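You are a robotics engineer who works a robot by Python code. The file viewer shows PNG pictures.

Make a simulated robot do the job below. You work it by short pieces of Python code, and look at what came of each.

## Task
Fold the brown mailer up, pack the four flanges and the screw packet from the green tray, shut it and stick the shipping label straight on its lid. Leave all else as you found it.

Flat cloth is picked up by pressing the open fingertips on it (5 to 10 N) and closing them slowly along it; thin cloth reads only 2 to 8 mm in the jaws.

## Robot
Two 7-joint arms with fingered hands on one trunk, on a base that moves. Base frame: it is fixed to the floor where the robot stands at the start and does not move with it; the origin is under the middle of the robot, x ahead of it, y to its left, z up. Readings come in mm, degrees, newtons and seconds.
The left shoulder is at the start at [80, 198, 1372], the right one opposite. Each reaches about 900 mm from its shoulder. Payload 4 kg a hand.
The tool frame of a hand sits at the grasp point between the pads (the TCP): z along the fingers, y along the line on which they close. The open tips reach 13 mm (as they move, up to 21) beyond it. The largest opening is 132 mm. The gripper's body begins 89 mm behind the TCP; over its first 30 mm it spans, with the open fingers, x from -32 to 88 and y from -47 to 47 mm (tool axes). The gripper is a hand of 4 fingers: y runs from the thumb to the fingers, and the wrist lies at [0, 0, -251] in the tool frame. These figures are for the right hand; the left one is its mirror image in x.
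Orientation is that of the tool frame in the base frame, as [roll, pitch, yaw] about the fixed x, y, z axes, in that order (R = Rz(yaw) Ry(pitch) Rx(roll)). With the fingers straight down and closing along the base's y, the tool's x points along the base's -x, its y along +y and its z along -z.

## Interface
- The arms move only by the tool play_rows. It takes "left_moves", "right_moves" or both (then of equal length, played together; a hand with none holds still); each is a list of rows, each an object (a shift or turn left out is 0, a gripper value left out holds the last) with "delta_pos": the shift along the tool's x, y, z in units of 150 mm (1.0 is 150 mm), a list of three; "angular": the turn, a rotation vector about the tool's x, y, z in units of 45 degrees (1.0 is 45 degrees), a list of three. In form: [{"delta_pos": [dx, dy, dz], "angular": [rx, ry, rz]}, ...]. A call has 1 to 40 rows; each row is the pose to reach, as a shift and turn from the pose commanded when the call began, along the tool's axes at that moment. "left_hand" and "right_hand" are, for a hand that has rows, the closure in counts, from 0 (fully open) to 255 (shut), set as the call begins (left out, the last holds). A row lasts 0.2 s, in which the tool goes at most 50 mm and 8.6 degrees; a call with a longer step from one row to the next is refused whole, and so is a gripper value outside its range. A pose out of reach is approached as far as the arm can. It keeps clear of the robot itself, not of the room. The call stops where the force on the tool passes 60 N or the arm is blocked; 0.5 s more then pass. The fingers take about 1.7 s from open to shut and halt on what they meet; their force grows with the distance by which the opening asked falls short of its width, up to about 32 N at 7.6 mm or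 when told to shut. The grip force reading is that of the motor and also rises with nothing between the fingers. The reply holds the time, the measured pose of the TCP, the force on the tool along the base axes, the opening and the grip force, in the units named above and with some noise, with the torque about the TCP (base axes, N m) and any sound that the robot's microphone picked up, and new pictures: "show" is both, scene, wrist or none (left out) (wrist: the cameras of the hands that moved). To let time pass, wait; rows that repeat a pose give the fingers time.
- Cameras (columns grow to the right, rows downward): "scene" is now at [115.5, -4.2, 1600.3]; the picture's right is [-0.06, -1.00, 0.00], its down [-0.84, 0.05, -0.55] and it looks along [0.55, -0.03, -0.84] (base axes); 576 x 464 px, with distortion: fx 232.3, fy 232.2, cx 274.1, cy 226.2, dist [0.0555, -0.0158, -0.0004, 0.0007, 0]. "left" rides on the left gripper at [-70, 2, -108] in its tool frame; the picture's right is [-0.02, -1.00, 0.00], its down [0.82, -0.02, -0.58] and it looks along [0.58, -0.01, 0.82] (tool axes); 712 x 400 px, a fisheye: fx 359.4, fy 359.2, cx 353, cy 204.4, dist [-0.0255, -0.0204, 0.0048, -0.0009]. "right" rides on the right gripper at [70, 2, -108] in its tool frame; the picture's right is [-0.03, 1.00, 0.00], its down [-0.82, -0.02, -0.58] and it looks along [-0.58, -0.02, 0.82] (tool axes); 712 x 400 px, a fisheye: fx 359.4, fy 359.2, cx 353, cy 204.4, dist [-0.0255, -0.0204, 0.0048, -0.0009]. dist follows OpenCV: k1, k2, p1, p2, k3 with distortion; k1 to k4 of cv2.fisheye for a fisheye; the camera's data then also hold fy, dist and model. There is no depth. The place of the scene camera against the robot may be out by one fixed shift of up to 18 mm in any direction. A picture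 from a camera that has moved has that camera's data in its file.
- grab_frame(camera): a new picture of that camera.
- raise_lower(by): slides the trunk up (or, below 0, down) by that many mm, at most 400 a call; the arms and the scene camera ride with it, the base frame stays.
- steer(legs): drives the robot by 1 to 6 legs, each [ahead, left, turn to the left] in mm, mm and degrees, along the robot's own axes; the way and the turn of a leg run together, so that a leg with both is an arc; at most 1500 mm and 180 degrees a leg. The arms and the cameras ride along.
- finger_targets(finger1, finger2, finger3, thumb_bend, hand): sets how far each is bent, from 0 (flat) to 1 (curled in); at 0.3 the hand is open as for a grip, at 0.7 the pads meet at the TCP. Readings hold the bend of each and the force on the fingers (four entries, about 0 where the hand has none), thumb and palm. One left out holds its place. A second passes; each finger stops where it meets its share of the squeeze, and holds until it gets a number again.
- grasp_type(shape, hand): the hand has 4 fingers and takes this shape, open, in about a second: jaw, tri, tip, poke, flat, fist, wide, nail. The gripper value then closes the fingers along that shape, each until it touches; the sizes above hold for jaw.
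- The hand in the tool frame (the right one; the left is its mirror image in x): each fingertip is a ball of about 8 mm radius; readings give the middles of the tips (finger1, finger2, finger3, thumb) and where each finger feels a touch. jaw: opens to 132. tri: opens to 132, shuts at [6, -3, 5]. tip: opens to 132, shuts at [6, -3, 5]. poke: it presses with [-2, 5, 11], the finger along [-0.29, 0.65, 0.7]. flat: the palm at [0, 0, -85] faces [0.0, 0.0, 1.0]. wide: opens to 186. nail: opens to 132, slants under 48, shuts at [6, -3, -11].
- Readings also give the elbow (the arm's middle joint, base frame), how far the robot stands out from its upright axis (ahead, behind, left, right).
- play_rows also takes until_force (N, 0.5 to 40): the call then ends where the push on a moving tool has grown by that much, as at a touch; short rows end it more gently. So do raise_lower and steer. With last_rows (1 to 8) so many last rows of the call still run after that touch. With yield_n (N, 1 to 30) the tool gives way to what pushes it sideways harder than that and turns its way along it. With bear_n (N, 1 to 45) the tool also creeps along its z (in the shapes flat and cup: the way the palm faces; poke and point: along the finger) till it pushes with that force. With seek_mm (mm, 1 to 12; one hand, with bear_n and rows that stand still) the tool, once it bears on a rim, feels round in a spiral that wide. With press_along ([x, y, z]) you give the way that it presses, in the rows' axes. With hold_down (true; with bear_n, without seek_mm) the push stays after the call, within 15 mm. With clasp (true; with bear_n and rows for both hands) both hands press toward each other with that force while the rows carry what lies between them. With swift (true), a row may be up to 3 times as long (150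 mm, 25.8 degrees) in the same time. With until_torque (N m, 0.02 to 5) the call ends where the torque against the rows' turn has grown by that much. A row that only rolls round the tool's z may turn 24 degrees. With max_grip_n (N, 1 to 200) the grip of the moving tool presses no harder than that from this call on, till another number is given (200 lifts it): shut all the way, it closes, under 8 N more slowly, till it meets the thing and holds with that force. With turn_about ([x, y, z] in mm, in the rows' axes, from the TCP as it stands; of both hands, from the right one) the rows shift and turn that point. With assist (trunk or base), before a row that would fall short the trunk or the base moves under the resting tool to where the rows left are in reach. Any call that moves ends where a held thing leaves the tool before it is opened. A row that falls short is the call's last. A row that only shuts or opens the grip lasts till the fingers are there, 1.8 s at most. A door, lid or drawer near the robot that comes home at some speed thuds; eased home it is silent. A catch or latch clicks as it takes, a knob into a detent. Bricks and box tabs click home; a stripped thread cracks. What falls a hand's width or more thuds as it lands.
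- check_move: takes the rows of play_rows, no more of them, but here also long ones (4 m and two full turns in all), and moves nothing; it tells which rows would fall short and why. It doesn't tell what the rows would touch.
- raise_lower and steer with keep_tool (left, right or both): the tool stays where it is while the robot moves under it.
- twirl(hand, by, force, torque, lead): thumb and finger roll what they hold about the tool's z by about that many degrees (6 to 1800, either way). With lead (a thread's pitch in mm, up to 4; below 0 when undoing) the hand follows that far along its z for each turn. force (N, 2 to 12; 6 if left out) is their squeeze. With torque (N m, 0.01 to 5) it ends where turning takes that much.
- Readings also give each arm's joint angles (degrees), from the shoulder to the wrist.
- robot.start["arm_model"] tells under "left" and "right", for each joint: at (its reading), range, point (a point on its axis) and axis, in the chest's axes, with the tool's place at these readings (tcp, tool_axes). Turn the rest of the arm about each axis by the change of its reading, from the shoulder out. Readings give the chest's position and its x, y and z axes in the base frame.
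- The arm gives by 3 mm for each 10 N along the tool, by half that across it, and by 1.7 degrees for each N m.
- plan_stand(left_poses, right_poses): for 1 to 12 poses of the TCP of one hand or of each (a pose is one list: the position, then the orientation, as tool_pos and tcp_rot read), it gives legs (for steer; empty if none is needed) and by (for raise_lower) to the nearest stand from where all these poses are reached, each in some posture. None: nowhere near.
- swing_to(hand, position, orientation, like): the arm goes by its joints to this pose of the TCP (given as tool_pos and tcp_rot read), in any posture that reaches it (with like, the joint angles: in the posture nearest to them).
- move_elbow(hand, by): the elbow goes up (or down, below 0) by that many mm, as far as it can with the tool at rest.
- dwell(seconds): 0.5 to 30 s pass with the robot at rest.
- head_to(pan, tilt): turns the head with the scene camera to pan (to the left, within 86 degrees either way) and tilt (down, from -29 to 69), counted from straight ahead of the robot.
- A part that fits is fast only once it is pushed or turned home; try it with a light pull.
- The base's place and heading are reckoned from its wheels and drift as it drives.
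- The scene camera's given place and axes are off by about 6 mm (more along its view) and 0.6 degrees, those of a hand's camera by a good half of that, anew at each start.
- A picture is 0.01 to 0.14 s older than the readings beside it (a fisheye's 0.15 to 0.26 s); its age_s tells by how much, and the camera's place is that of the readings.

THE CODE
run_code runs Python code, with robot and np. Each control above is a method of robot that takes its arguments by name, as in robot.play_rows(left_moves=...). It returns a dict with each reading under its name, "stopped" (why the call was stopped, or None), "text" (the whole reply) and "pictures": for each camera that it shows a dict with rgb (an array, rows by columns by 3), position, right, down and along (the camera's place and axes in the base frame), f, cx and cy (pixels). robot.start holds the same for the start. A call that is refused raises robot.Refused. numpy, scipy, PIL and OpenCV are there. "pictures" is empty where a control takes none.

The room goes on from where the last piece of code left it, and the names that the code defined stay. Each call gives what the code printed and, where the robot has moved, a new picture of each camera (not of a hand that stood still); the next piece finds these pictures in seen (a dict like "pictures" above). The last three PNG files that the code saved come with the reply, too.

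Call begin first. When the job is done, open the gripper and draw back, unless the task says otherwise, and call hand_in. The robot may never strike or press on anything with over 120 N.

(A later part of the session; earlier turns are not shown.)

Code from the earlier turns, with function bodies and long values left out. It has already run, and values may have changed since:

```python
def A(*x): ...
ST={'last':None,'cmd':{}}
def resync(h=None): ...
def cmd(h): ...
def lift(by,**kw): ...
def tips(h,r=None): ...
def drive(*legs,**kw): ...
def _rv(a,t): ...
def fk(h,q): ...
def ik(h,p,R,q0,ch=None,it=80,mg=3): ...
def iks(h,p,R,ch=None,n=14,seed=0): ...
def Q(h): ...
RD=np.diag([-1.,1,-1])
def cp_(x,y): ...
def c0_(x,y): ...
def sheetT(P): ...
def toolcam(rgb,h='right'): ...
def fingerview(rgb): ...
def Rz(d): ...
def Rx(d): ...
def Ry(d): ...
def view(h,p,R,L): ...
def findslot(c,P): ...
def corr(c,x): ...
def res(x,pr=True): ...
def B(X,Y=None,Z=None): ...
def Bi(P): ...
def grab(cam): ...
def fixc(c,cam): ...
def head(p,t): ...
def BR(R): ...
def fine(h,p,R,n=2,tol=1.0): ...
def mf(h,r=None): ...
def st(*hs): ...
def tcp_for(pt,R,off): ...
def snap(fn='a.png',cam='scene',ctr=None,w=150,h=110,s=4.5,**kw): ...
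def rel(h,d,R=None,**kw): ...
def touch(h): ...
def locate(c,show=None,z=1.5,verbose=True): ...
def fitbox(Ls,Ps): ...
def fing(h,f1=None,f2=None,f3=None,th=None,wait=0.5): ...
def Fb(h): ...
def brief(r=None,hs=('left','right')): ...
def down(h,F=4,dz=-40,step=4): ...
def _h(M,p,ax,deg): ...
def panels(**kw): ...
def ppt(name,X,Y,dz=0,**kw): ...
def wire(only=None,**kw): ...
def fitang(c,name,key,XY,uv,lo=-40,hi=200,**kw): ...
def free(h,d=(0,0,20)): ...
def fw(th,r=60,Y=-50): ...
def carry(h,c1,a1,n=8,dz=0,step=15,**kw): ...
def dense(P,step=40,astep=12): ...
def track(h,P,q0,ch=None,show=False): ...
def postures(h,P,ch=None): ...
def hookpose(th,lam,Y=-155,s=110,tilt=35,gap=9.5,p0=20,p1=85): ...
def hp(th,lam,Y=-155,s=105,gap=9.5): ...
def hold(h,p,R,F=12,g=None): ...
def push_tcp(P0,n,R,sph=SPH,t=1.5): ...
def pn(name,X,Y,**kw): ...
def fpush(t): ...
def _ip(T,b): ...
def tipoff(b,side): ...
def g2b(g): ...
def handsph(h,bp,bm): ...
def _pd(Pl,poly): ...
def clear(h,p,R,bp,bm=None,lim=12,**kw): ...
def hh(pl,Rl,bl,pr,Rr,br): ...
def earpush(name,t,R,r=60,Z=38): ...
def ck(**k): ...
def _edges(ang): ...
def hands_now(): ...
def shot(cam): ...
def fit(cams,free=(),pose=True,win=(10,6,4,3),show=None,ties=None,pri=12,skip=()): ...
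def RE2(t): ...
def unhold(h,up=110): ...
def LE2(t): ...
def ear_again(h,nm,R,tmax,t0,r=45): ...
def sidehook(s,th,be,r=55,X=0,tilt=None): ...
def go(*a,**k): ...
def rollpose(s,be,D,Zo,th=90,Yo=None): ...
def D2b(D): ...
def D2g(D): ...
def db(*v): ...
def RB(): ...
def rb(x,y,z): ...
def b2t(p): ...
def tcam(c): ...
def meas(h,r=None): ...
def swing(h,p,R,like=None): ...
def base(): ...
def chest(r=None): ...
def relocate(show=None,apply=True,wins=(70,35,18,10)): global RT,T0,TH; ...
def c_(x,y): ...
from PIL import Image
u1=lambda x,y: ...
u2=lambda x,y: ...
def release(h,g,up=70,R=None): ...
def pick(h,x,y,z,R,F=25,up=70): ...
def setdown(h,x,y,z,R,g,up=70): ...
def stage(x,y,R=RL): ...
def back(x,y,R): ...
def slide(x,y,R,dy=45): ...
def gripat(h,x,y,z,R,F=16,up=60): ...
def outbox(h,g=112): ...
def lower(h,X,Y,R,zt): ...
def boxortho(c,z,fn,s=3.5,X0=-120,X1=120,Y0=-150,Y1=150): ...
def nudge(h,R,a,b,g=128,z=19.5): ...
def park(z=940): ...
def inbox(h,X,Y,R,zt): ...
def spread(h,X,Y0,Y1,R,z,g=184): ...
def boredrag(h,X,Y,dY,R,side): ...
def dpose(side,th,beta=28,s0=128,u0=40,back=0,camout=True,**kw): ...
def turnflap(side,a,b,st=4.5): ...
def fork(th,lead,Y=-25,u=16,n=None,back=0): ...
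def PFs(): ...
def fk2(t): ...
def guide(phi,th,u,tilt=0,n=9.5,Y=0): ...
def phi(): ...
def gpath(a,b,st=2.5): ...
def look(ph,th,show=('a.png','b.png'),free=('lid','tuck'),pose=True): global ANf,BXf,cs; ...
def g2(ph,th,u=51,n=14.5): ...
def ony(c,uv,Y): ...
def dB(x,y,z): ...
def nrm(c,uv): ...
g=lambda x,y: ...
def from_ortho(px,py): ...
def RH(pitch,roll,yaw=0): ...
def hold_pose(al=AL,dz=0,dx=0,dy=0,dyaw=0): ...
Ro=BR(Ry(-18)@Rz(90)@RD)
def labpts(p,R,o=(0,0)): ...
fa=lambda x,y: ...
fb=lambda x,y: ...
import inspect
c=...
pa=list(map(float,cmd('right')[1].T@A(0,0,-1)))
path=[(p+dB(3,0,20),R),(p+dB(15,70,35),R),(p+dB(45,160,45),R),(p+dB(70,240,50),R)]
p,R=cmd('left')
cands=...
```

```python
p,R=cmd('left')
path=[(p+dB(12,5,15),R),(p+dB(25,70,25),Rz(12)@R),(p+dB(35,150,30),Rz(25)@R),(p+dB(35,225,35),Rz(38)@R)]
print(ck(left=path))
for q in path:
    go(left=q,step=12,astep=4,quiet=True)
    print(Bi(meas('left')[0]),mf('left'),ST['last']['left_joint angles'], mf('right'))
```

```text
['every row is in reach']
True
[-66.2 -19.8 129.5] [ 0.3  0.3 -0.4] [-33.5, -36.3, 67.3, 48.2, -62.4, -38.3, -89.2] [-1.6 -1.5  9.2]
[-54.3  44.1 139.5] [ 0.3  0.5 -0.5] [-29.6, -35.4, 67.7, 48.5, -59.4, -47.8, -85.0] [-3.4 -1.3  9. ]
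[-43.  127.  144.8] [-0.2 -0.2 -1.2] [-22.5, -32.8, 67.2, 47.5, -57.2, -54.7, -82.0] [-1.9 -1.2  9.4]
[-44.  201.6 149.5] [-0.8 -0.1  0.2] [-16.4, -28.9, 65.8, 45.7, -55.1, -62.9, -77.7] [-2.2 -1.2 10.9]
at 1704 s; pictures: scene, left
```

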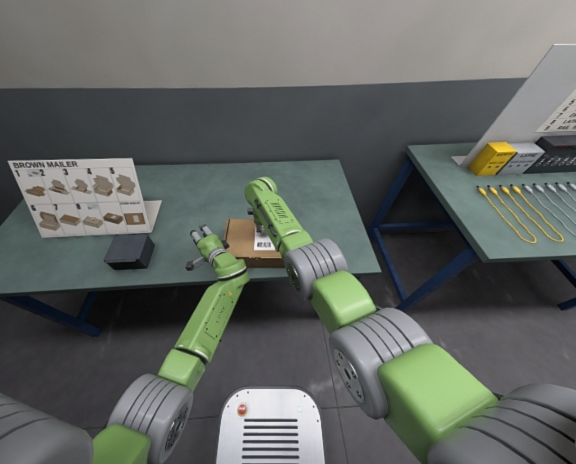

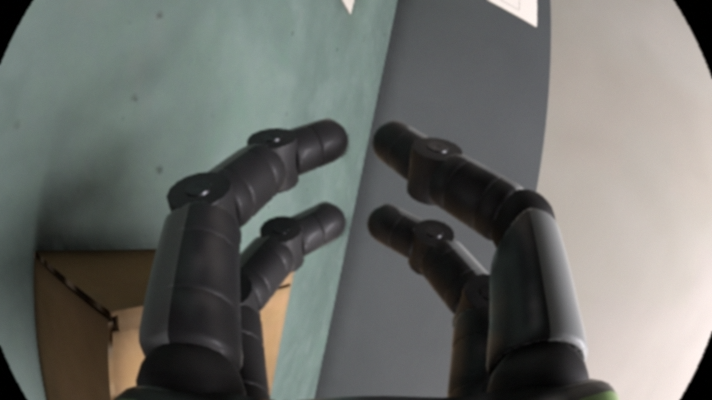

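```python
Rv=BR(Rz(90)@RD)
resync('right') if 'h' in inspect.signature(resync).parameters else resync()
p,R=cmd('right')
go(right=(p+A(0,0,14),R),step=4,pre=False)
c=shot('right'); boxortho(c,80,'o0.png')
print(ck(right=[(B(0,-20,110),Rv),(B(-40,-20,105),Rv),(B(-40,-20,90),Rv),(B(40,-20,90),Rv)]))
go(right=(B(0,-20,104),Rv),step=12,astep=4)
def press(X,Y,F=10,hold=6):
    go(right=(B(X,Y,100),Rv),step=12,quiet=True,pre=False)
    go(right=(B(X,Y,86),Rv),step=1.5,quiet=True,pre=False,until_force=3)
    z0=Bi(meas('right')[0])
    r=go(right=(None,None),hold=hold,bear_n=F,pre=False,quiet=True)
    print('press',z0,'->',Bi(meas('right')[0]),mf('right'),r['right_finger forces'],[l for l in r['text'].split('\n') if 'sound' in l or 'click' in l or 'heard' in l])
    p,R=meas('right')
    go(right=(B(X,Y,101),Rv),step=4,quiet=True,pre=False)
press(0,-20)
c=shot('right'); boxortho(c,80,'o.png')
```

```text
!! off right 7.3 0.2
  TEXT: stops so far: 8
  R p [ 693.6 -427.2  884.3] box [ 49.6 -17.6 103.3] F [0.  0.1 0.4] w 5.3 ff [0.0, 0.0, 0.1, 0.1, 0.0, 0.0]
['right hand would fall short: row 4 (row 4: the arm is stretched; short by 37.0 mm and 0.0 degrees; the last pose is in reach with the trunk moved by -150.0 mm; with assist the robot looks for a place from which the rows are in reach)']
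False
  TEXT: stops so far: 8
  R p [ 645.4 -427.2  883.3] box [  1.4 -20.6 102.3] F [-0.  -0.7  0.3] w 4.9 ff [0.0, 0.0, 0.1, 0.0, 0.0, 0.0]
press [  0.6 -22.   93.4] -> [  4.2 -21.3  93.3] [-1.6 -1.1  8.6] [0.0, 2.6, 3.5, 0.0, 4.2, 0.1] []
at 1713 s; pictures: scene, right, o0.png, o.png
```

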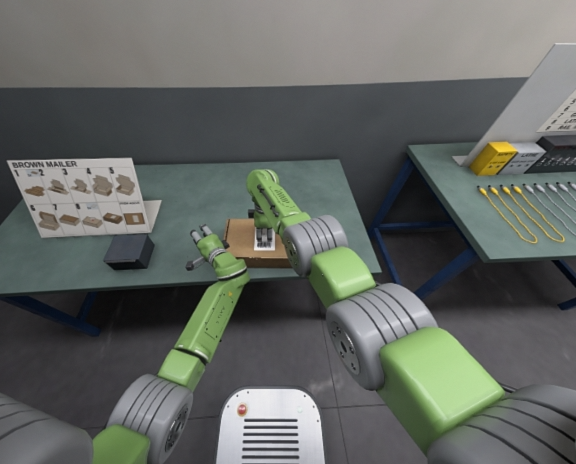

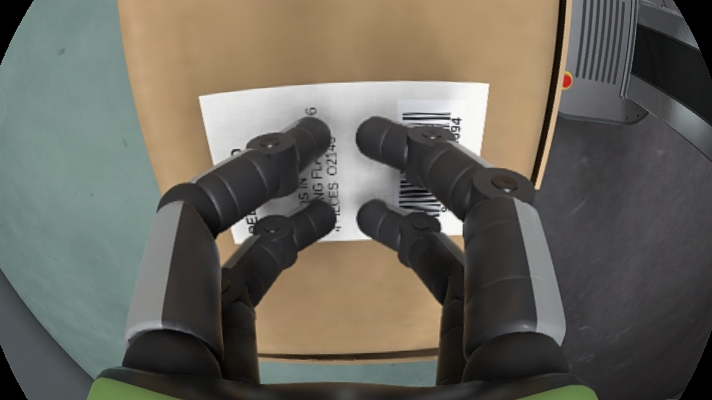

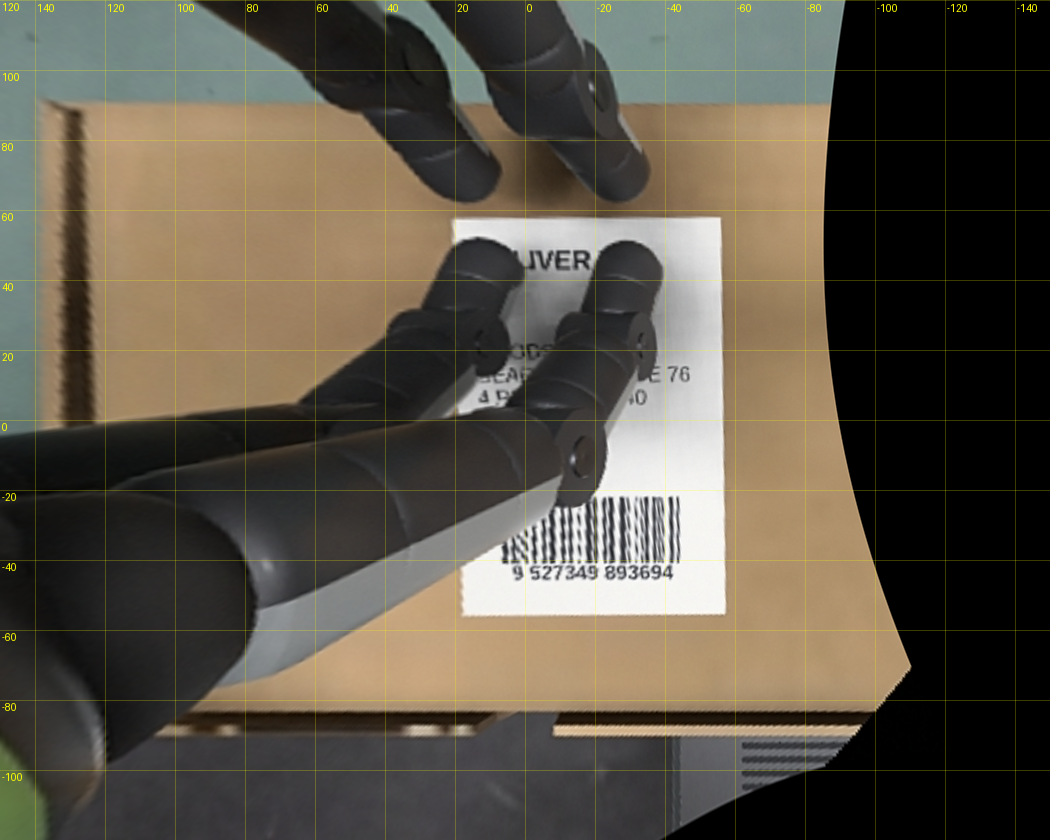

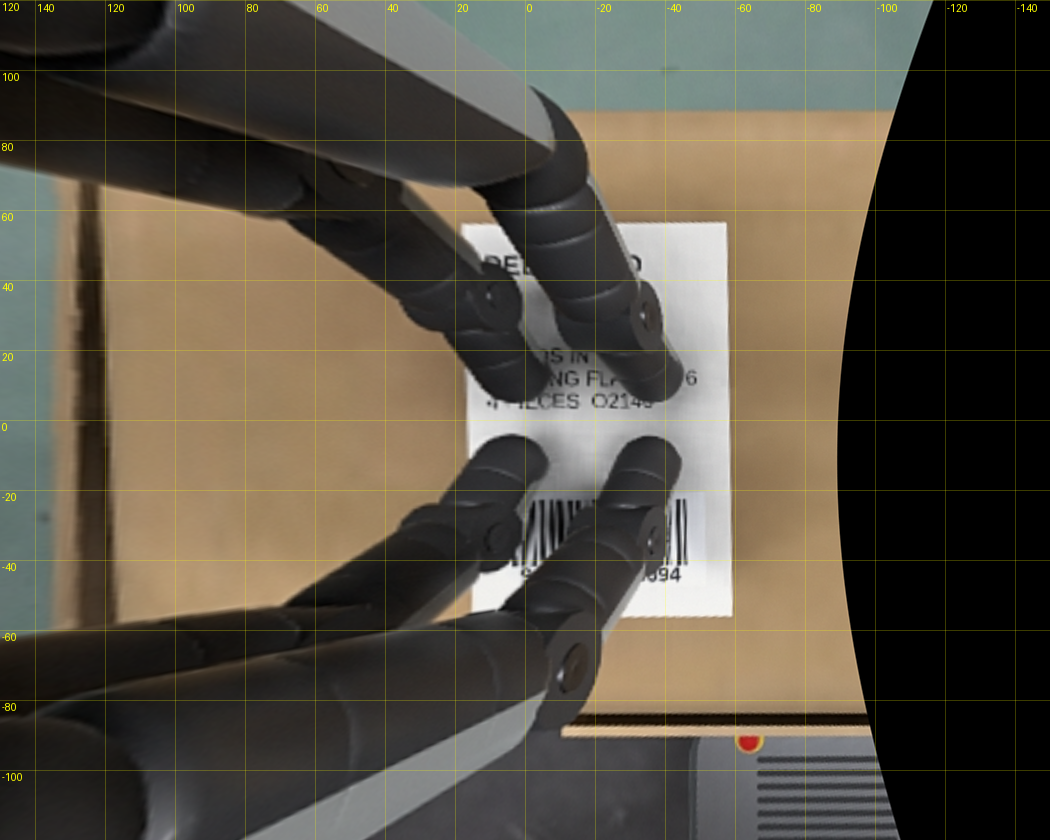

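```python
for X,Y in [(-20,-20),(-39,-20),(-39,-9),(-39,-31),(-12,-31),(-12,-9)]:
    press(X,Y,F=11)
c=shot('right'); boxortho(c,80,'o.png')
print(ST['last']['right_joint angles'])
```

```text
press [-24.2 -21.2  91. ] -> [-22.3 -21.2  91. ] [-1.4 -1.3  9.9] [0.0, 0.2, 6.1, 0.0, 5.5, 0.0] []
  !! off right 7.4 0.5
press [-39.2 -18.2  91.5] -> [-40.  -18.   91.6] [-0.6 -1.1  9.5] [1.7, 0.0, 1.9, 0.0, 7.7, 0.1] []
  !! off right 7.9 0.2
press [-38.2 -10.6  92.4] -> [-37.   -8.5  90.6] [-0.2 -0.2  9.3] [0.8, 0.0, 4.0, 0.0, 5.7, 0.0] []
  !! off right 8.3 0.7
press [-39.1 -28.3  91. ] -> [-38.8 -28.4  90.7] [-0.1 -0.8 10.1] [0.0, 3.3, 3.5, 0.0, 5.2, 0.0] []
  !! off right 7.3 0.7
press [ -9.  -29.7  92.4] -> [ -8.6 -29.5  92. ] [-0.3 -0.4  9. ] [0.8, 4.7, 2.0, 0.1, 5.6, 0.0] []
  !! off right 7.7 0.5
press [-10.8  -9.4  93.9] -> [-9.2 -9.4 92.5] [-0.9 -1.   9.1] [1.4, 2.6, 1.9, 0.0, 5.3, 0.1] []
  !! off right 8.0 0.3
[-23.0, 50.9, 14.7, 16.4, 30.3, -98.7, -126.2]
at 1748 s; pictures: scene, right, o.png
```

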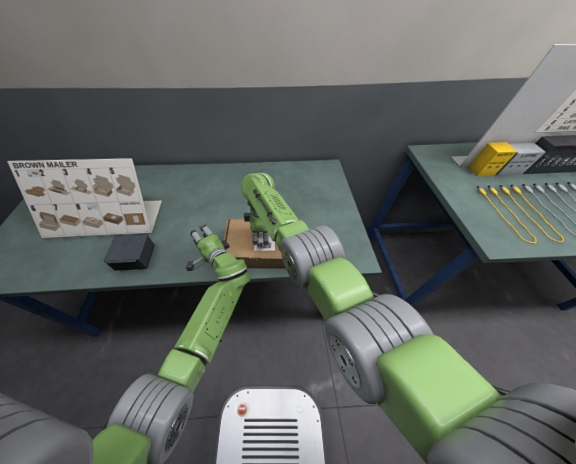

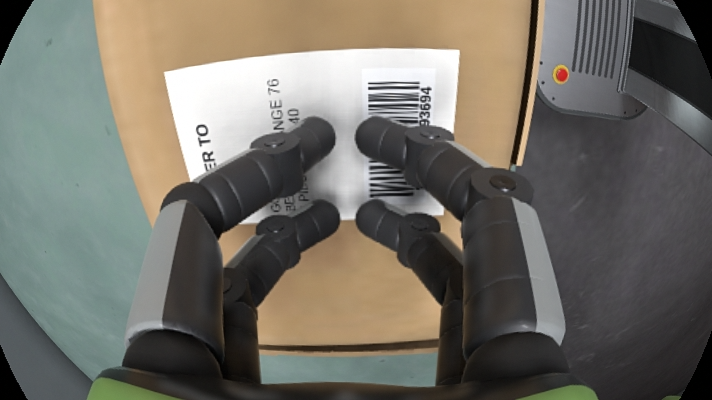

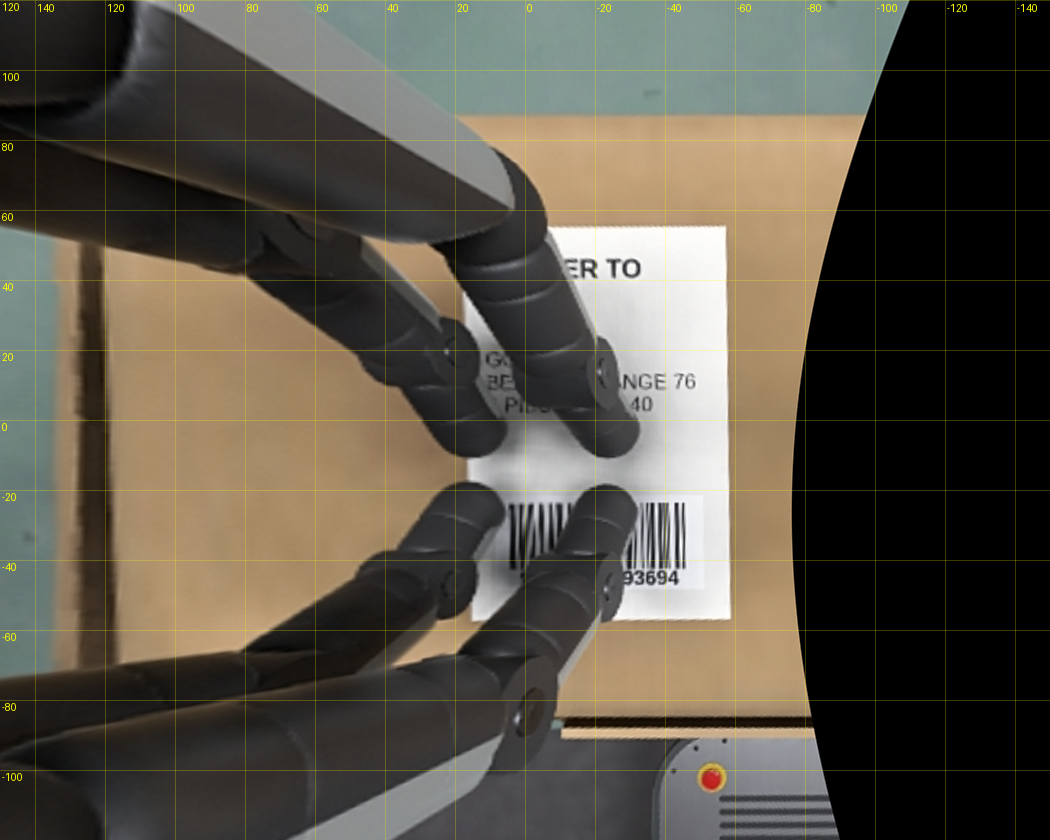

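```python
def press2(X,Y,F=10,hold=6,R=None):
    go(right=(B(X,Y,104),R),step=12,astep=4,quiet=True,pre=True)
    go(right=(B(X,Y,89),R),step=1.5,quiet=True,pre=False,until_force=3)
    z0=Bi(meas('right')[0])
    pa=list(map(float,cmd('right')[1].T@A(0,0,-1)))
    r=go(right=(None,None),hold=hold,bear_n=F,press_along=pa,pre=False,quiet=True)
    print('press',z0,'->',Bi(meas('right')[0]),mf('right'),r['right_finger forces'],[l for l in r['text'].split('\n') if 'sound' in l or 'click' in l or 'heard' in l])
    go(right=(B(X,Y,108),R),step=4,quiet=True,pre=False)
resync('right') if 'h' in inspect.signature(resync).parameters else resync()
go(right=(B(-8,-12,110),Rv),step=6,quiet=True,pre=False)
go(right=(B(20,-20,110),Ro),step=12,astep=4)
for X,Y in [(30,-31),(30,-9),(52,-9),(52,-31)]:
    press2(X,Y,F=10,R=Ro)
c=shot('right'); boxortho(c,80,'o.png')
print(ST['last']['right_joint angles'])
```

```text
TEXT: stops so far: 8
  R p [ 664.9 -430.1  892.2] box [ 21.1 -22.3 111.2] F [-0.4 -0.9 -0.4] w 5.3 ff [0.0, 0.0, 0.1, 0.0, 0.0, 0.0]
press [ 30.5 -32.2  94.5] -> [ 29.5 -31.   94.3] [-3.  -0.4  8.1] [4.7, 6.4, 0.1, 0.0, 0.0, 0.0] []
  !! off right 8.6 0.5
press [30.8 -9.4 95.5] -> [30.8 -9.  95.2] [-2.6 -0.7  9. ] [5.8, 6.6, 0.0, 0.0, 0.0, 0.1] []
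  !! off right 8.2 0.4
press [54.2 -9.9 95.4] -> [54.7 -9.  95. ] [-1.9 -0.6  8.1] [6.0, 4.0, 0.1, 0.0, 0.0, 0.1] []
press [ 51.6 -31.4  95.7] -> [ 52.1 -29.6  96.1] [-2.3 -1.   8.3] [5.3, 5.8, 0.1, 0.1, 0.1, 0.1] []
  !! off right 7.5 0.3
[-21.3, 39.9, 21.8, 25.8, 17.5, -84.2, -132.7]
at 1774 s; pictures: scene, right, o.png
```

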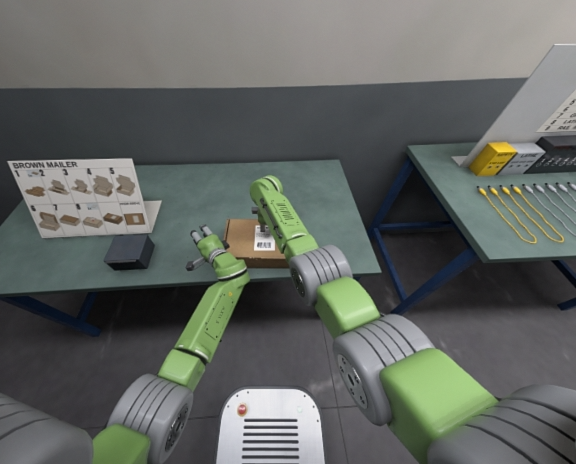

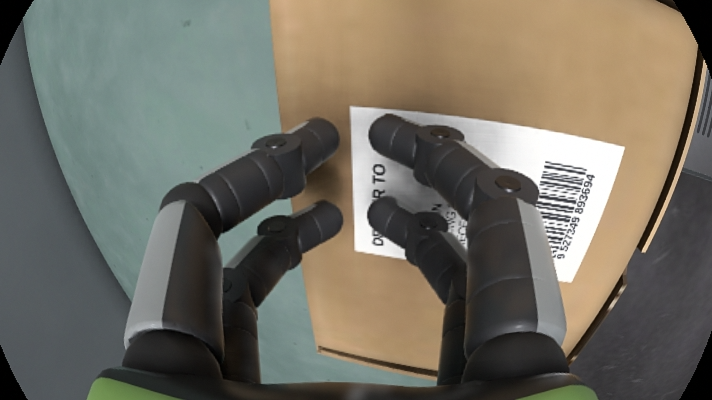

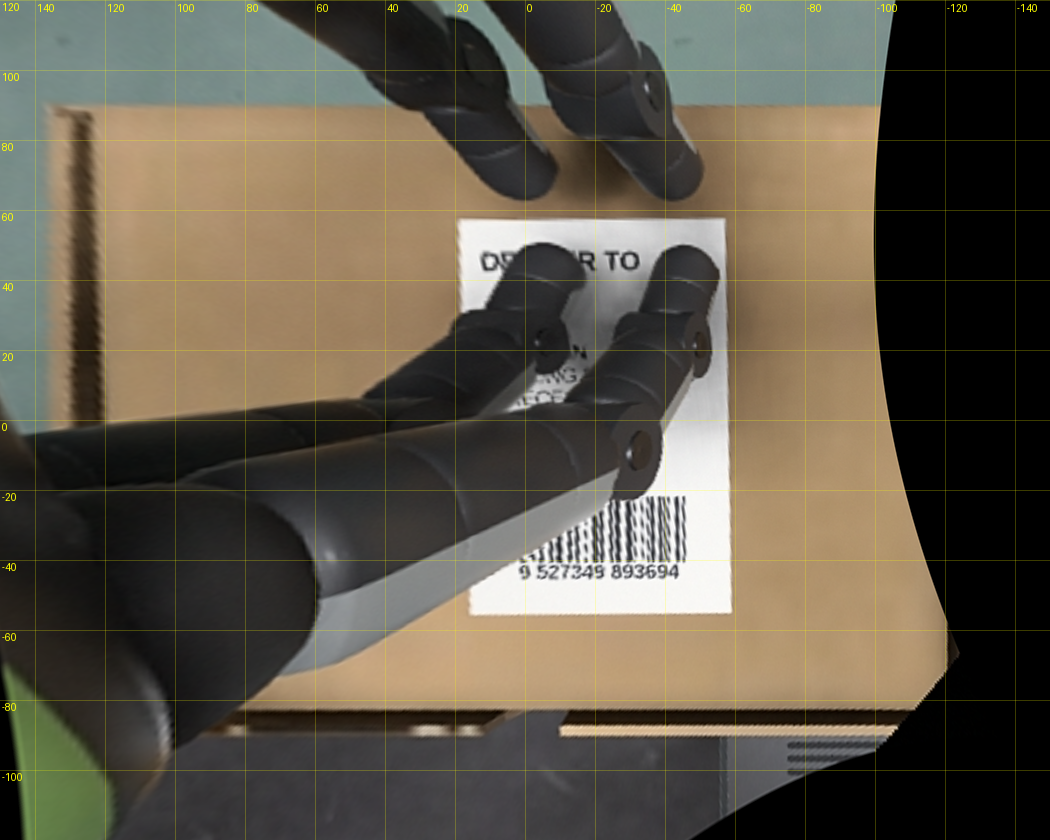

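```python
resync('right') if 'h' in inspect.signature(resync).parameters else resync()
go(right=(B(-15,-24,106),Rv),step=12,astep=4,quiet=True)
go(right=(B(-15,-24,100),Rv),step=4,quiet=True,pre=False)
c0=shot('right'); boxortho(c0,80,'o0.png')
go(right=(B(-15,-24,86),Rv),step=1.5,quiet=True,pre=False,until_force=3)
go(right=(None,None),hold=3,bear_n=4,pre=False,quiet=True)
resync('right') if 'h' in inspect.signature(resync).parameters else resync()
p,R=cmd('right')
print(Bi(p),mf('right'))
go(right=(p+dB(0,9,0),R),step=1,bear_n=4,pre=False,quiet=True)
print(Bi(meas('right')[0]),Fb('right'),ST['last']['right_finger forces'])
resync('right') if 'h' in inspect.signature(resync).parameters else resync()
p,R=cmd('right')
go(right=(p+A(0,0,12),R),step=3,pre=False,quiet=True)
resync('right') if 'h' in inspect.signature(resync).parameters else resync()
go(right=(B(-15,-24,100),Rv),step=4,quiet=True,pre=False)
c1=shot('right'); boxortho(c1,80,'o1.png')
```

```text
[-13.8 -24.   93.1] [0.5 0.4 3.1]
[-13.9 -14.7  93. ] [-0.4 -2.1  3.7] [0.0, 0.0, 0.0, 0.1, 4.3, 0.1]
at 1784 s; pictures: scene, right, o0.png, o1.png
```

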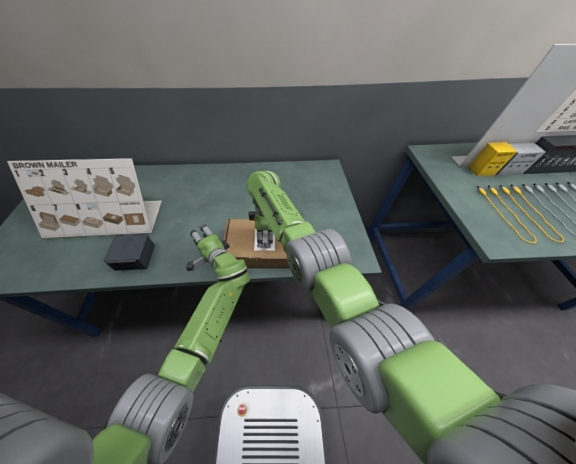

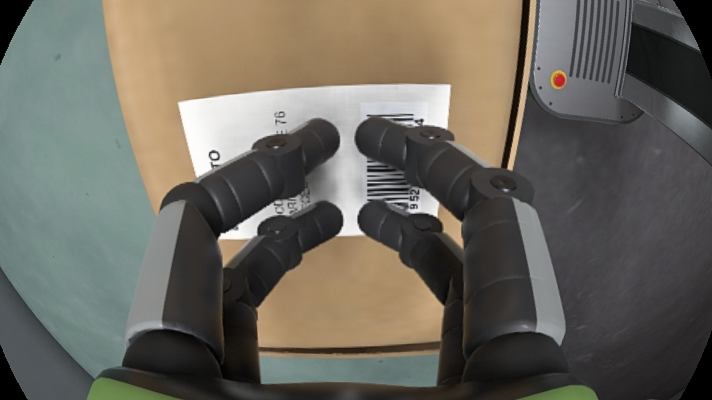

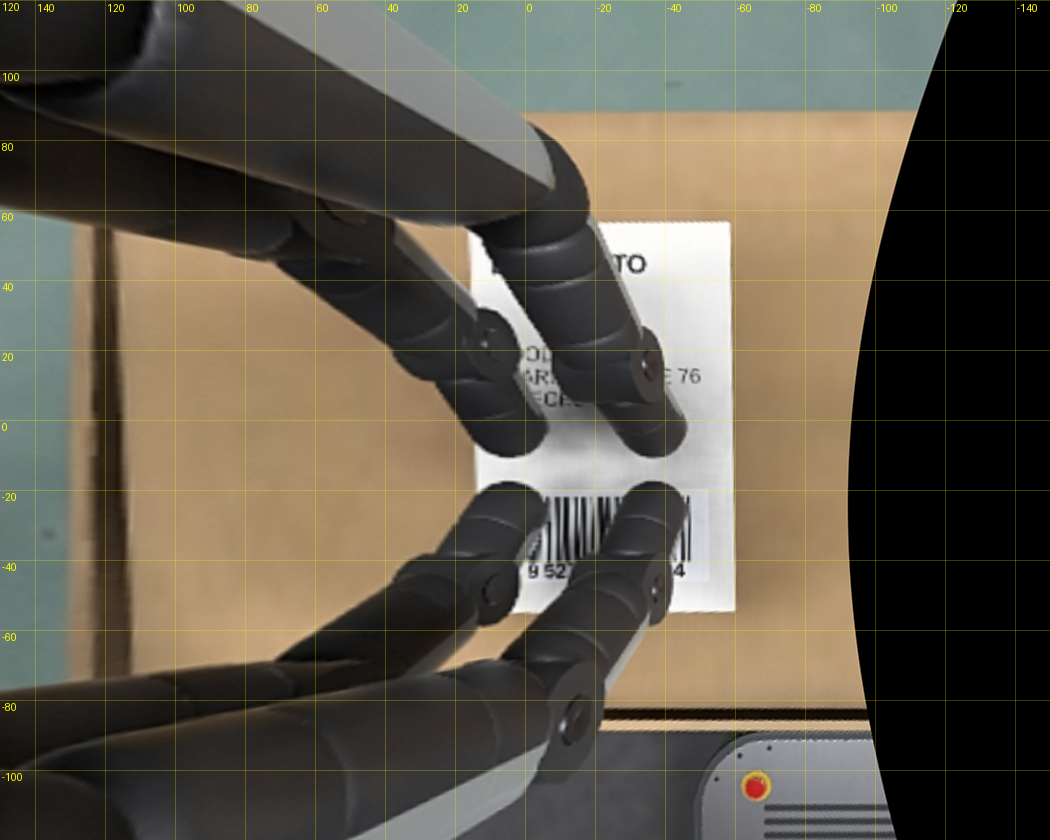

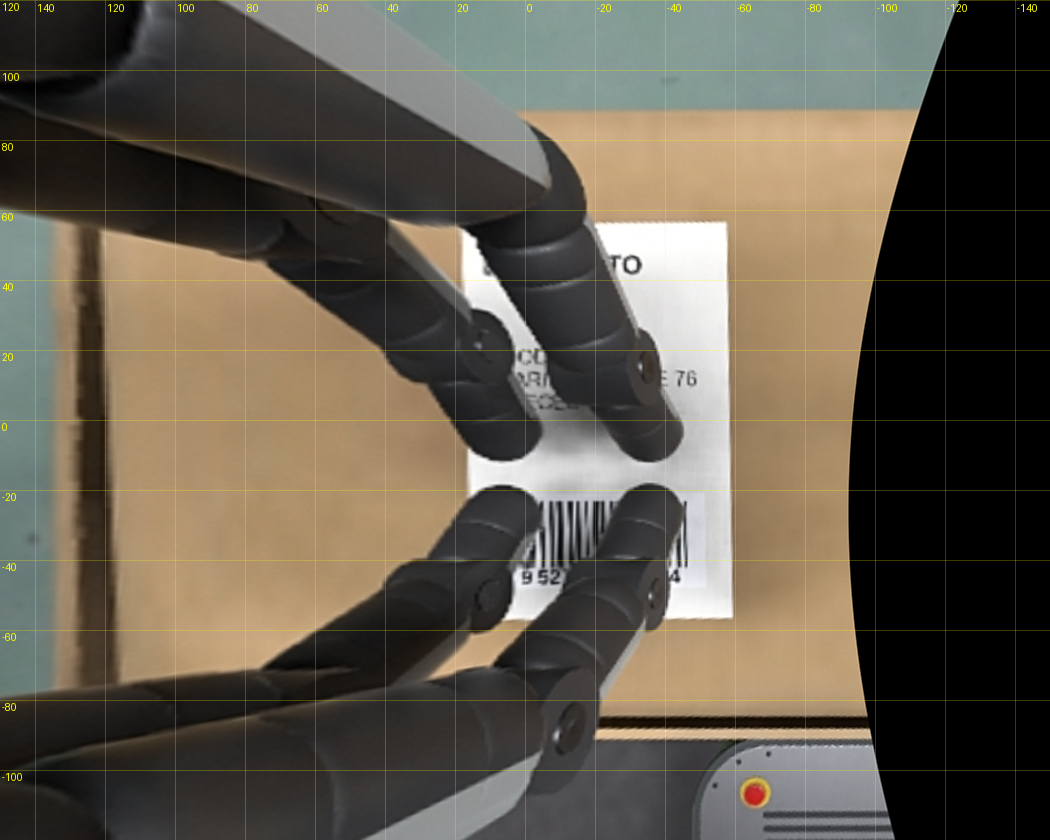

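```python
def RS(): resync('right') if 'h' in inspect.signature(resync).parameters else resync()
def wipe(X0,X1,Y,R,F=5,zc=93):
    RS()
    go(right=(B(X0,Y,zc+9),R),step=12,astep=4,quiet=True)
    go(right=(B(X0,Y,zc-7),R),step=1.5,quiet=True,pre=False,until_force=3)
    pa=list(map(float,cmd('right')[1].T@A(0,0,-1)))
    go(right=(None,None),hold=3,bear_n=F,press_along=pa,pre=False,quiet=True)
    RS(); p,R_=cmd('right')
    r=go(right=(p+dB(X1-X0,0,0),R_),step=4,bear_n=F,press_along=pa,pre=False,quiet=True)
    print('wipe end',Bi(meas('right')[0]),Fb('right'),r['right_finger forces'])
    RS(); p,R_=cmd('right')
    go(right=(p+A(0,0,14),R_),step=3,pre=False,quiet=True)
for Y in (-10,-30):
    wipe(0,-40,Y,Rv)
RS(); go(right=(B(10,-20,110),Ro),step=12,astep=4,quiet=True)
for Y in (-30,-10):
    wipe(5,55,Y,Ro,zc=96)
c1=shot('right'); boxortho(c1,80,'o1.png')
```

```text
wipe end [-39.5 -10.8  92.1] [ 1.7 -0.7  3. ] [0.0, 0.1, 1.8, 0.0, 1.9, 0.0]
wipe end [-37.6 -30.1  91.3] [0.9 0.4 2.6] [0.9, 0.7, 0.5, 0.0, 1.2, 0.0]
wipe end [ 54.7 -29.1  97. ] [-2.6 -0.1  5.4] [2.8, 3.1, 0.0, 0.0, 0.1, 0.1]
wipe end [ 55.1 -12.2  96.3] [-2.2  0.2  5.3] [2.3, 2.9, 0.1, 0.0, 0.0, 0.0]
at 1821 s; pictures: scene, right, o1.png
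```

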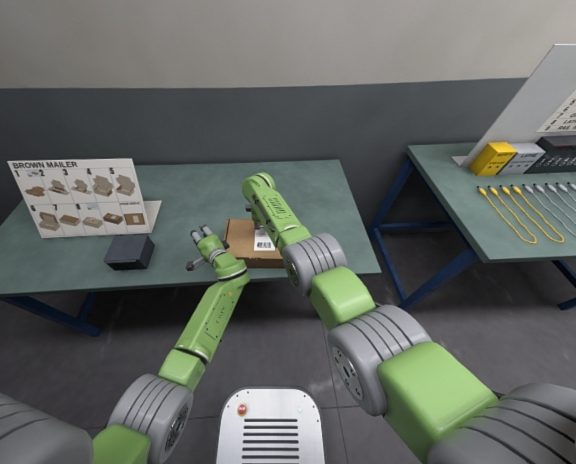

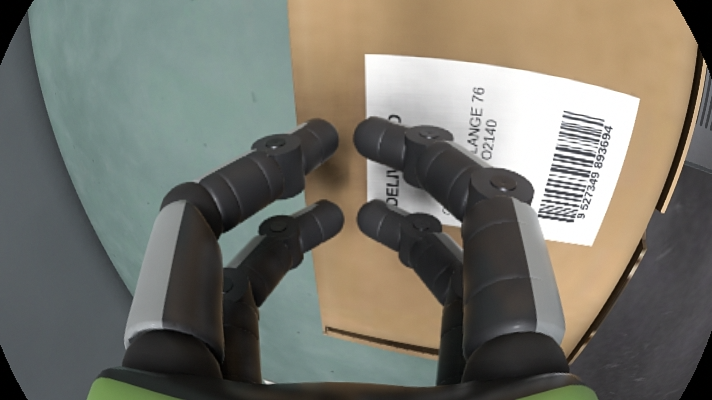

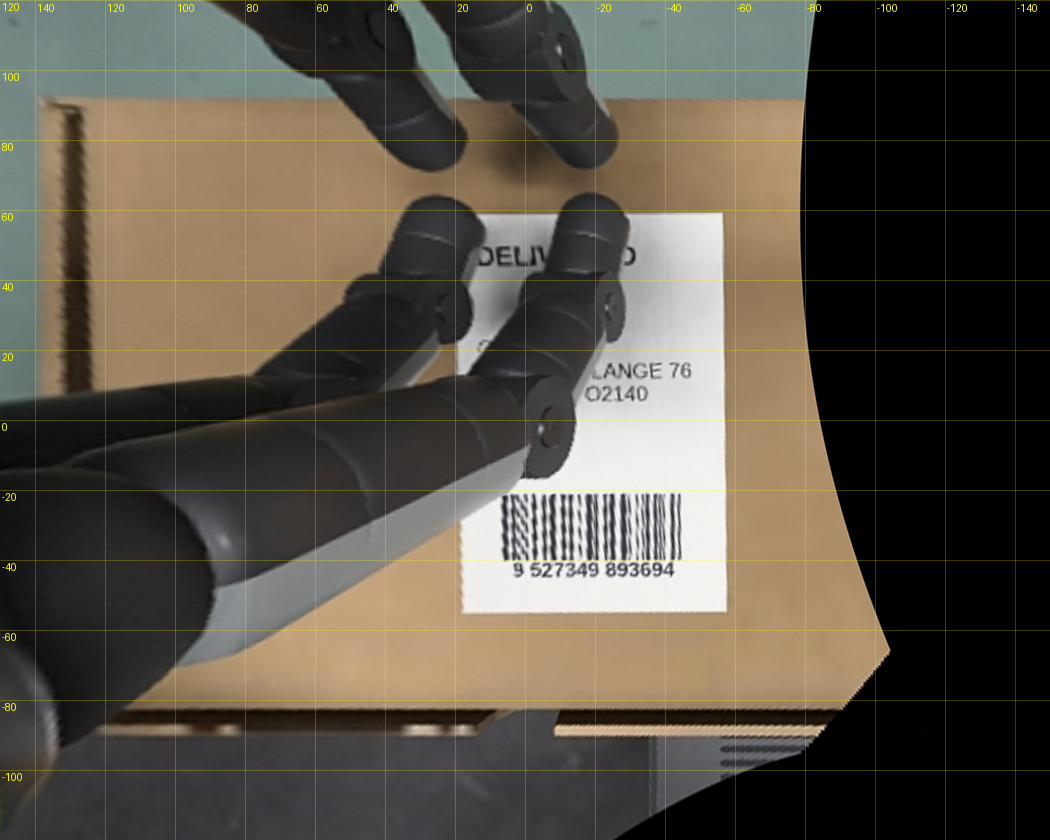

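```python
RS()
go(right=(B(20,-10,150),Ro),step=12,quiet=True)
Rt=BR(Ry(-10)@Rz(90)@RD)
print(ck(right=[(B(0,0,190),Rt)]))
go(right=(B(0,0,190),Rt),step=15,astep=4,rg=0,max_grip_n=200,hold=8)
c1=shot('right'); boxortho(c1,80,'o1.png')
Image.fromarray(c1['rgb']).resize((1424,800),Image.LANCZOS).save('right_x.png')
print(ST['last']['right_joint angles'])
```

```text
['every row is in reach']
True
  TEXT: stops so far: 8
  R p [ 641.9 -408.3  971.6] box [ -3.3  -2.  190.6] F [ 0.  -0.1  0.2] w 130.0 ff [0.0, 0.0, 0.0, 0.1, 0.0, 0.0]
[-25.1, 31.7, 48.4, 18.6, 30.2, -108.1, -120.2]
at 1825 s; pictures: scene, right, o1.png, right_x.png
```

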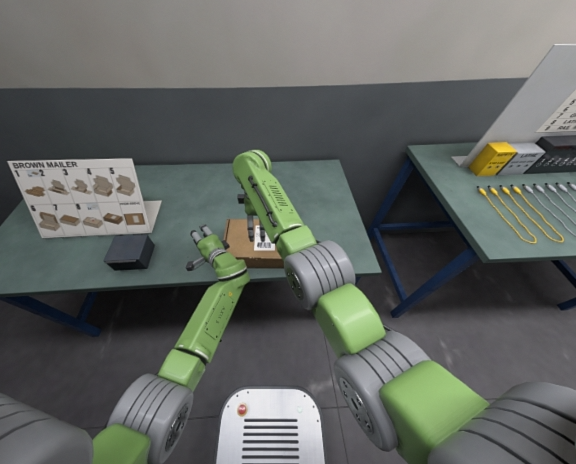

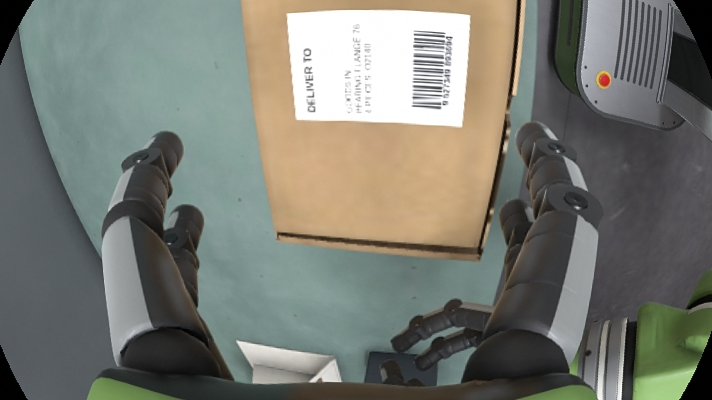

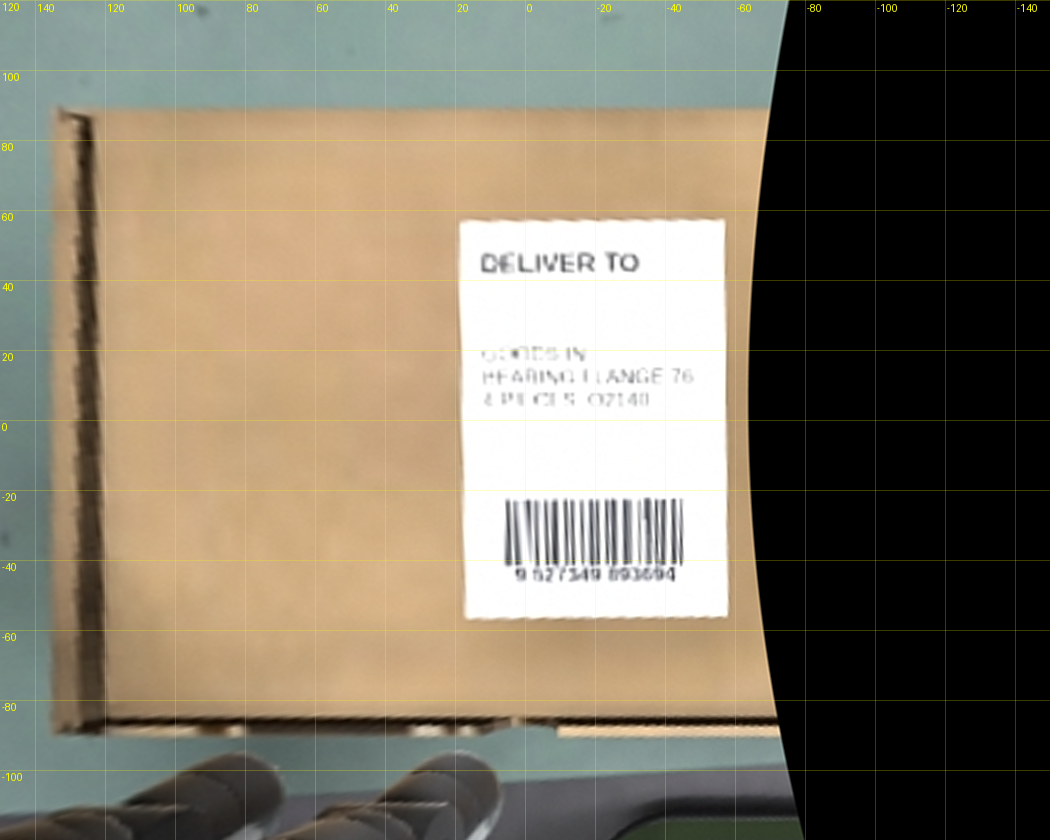

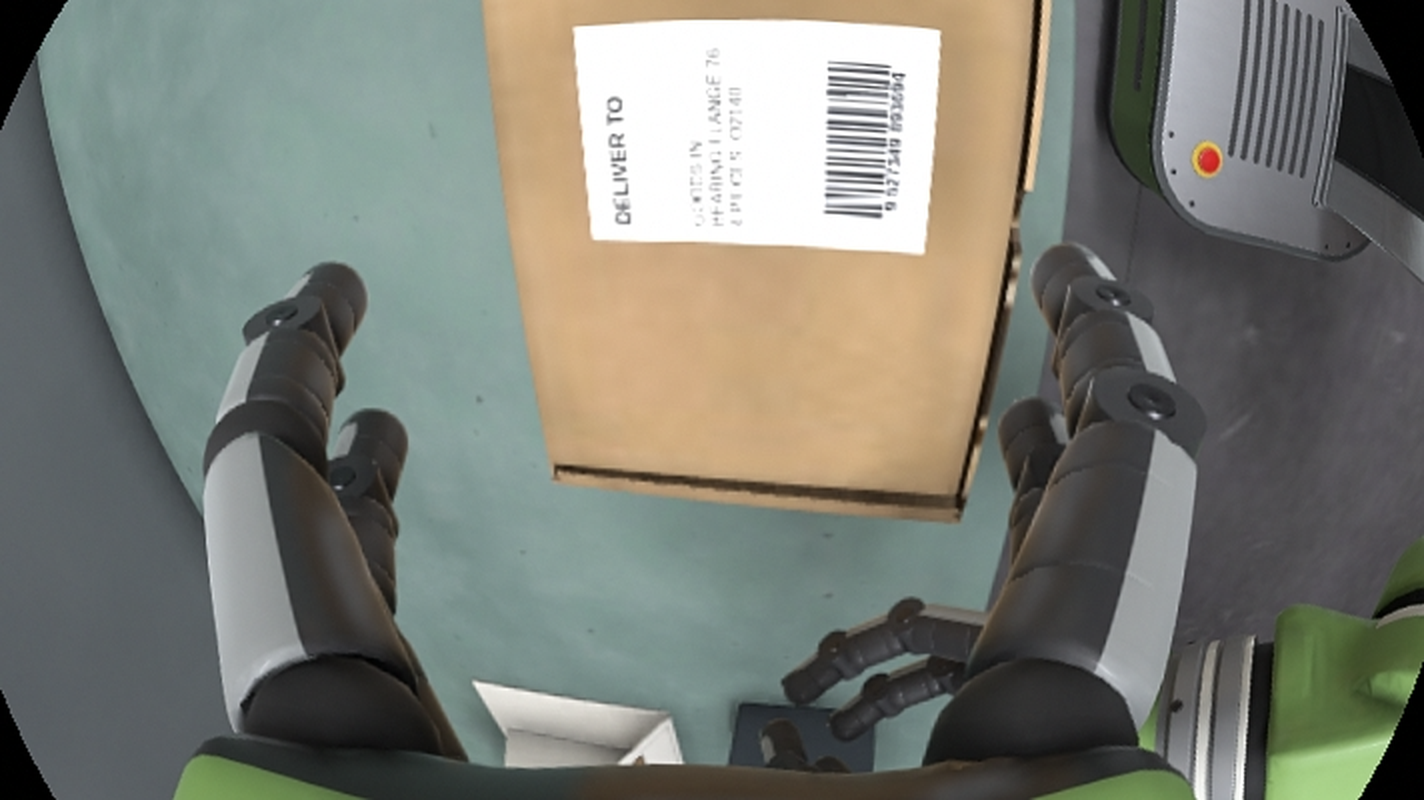

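```python
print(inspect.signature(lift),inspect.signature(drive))
lift(50)
drive([-230,0,0])
RS(); 
try: resync('left')
except Exception as e: print(e)
go(left=(None,None),hold=10,lg=0,max_grip_n=200,pre=False)
brief()
c=shot('scene'); Image.fromarray(c['rgb']).resize((1728,1392),Image.LANCZOS).save('scene_x.png')
```

```text
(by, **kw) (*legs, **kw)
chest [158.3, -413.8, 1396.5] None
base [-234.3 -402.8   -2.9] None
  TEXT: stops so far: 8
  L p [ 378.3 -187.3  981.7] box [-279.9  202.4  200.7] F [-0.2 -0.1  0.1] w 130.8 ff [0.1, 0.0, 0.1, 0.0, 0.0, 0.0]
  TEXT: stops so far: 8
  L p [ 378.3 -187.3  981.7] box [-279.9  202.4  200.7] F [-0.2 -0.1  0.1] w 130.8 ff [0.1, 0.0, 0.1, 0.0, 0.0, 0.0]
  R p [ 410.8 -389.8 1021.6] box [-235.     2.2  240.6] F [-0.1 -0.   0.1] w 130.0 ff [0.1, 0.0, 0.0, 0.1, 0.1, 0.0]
at 1833 s; pictures: scene, right, left, scene_x.png
```

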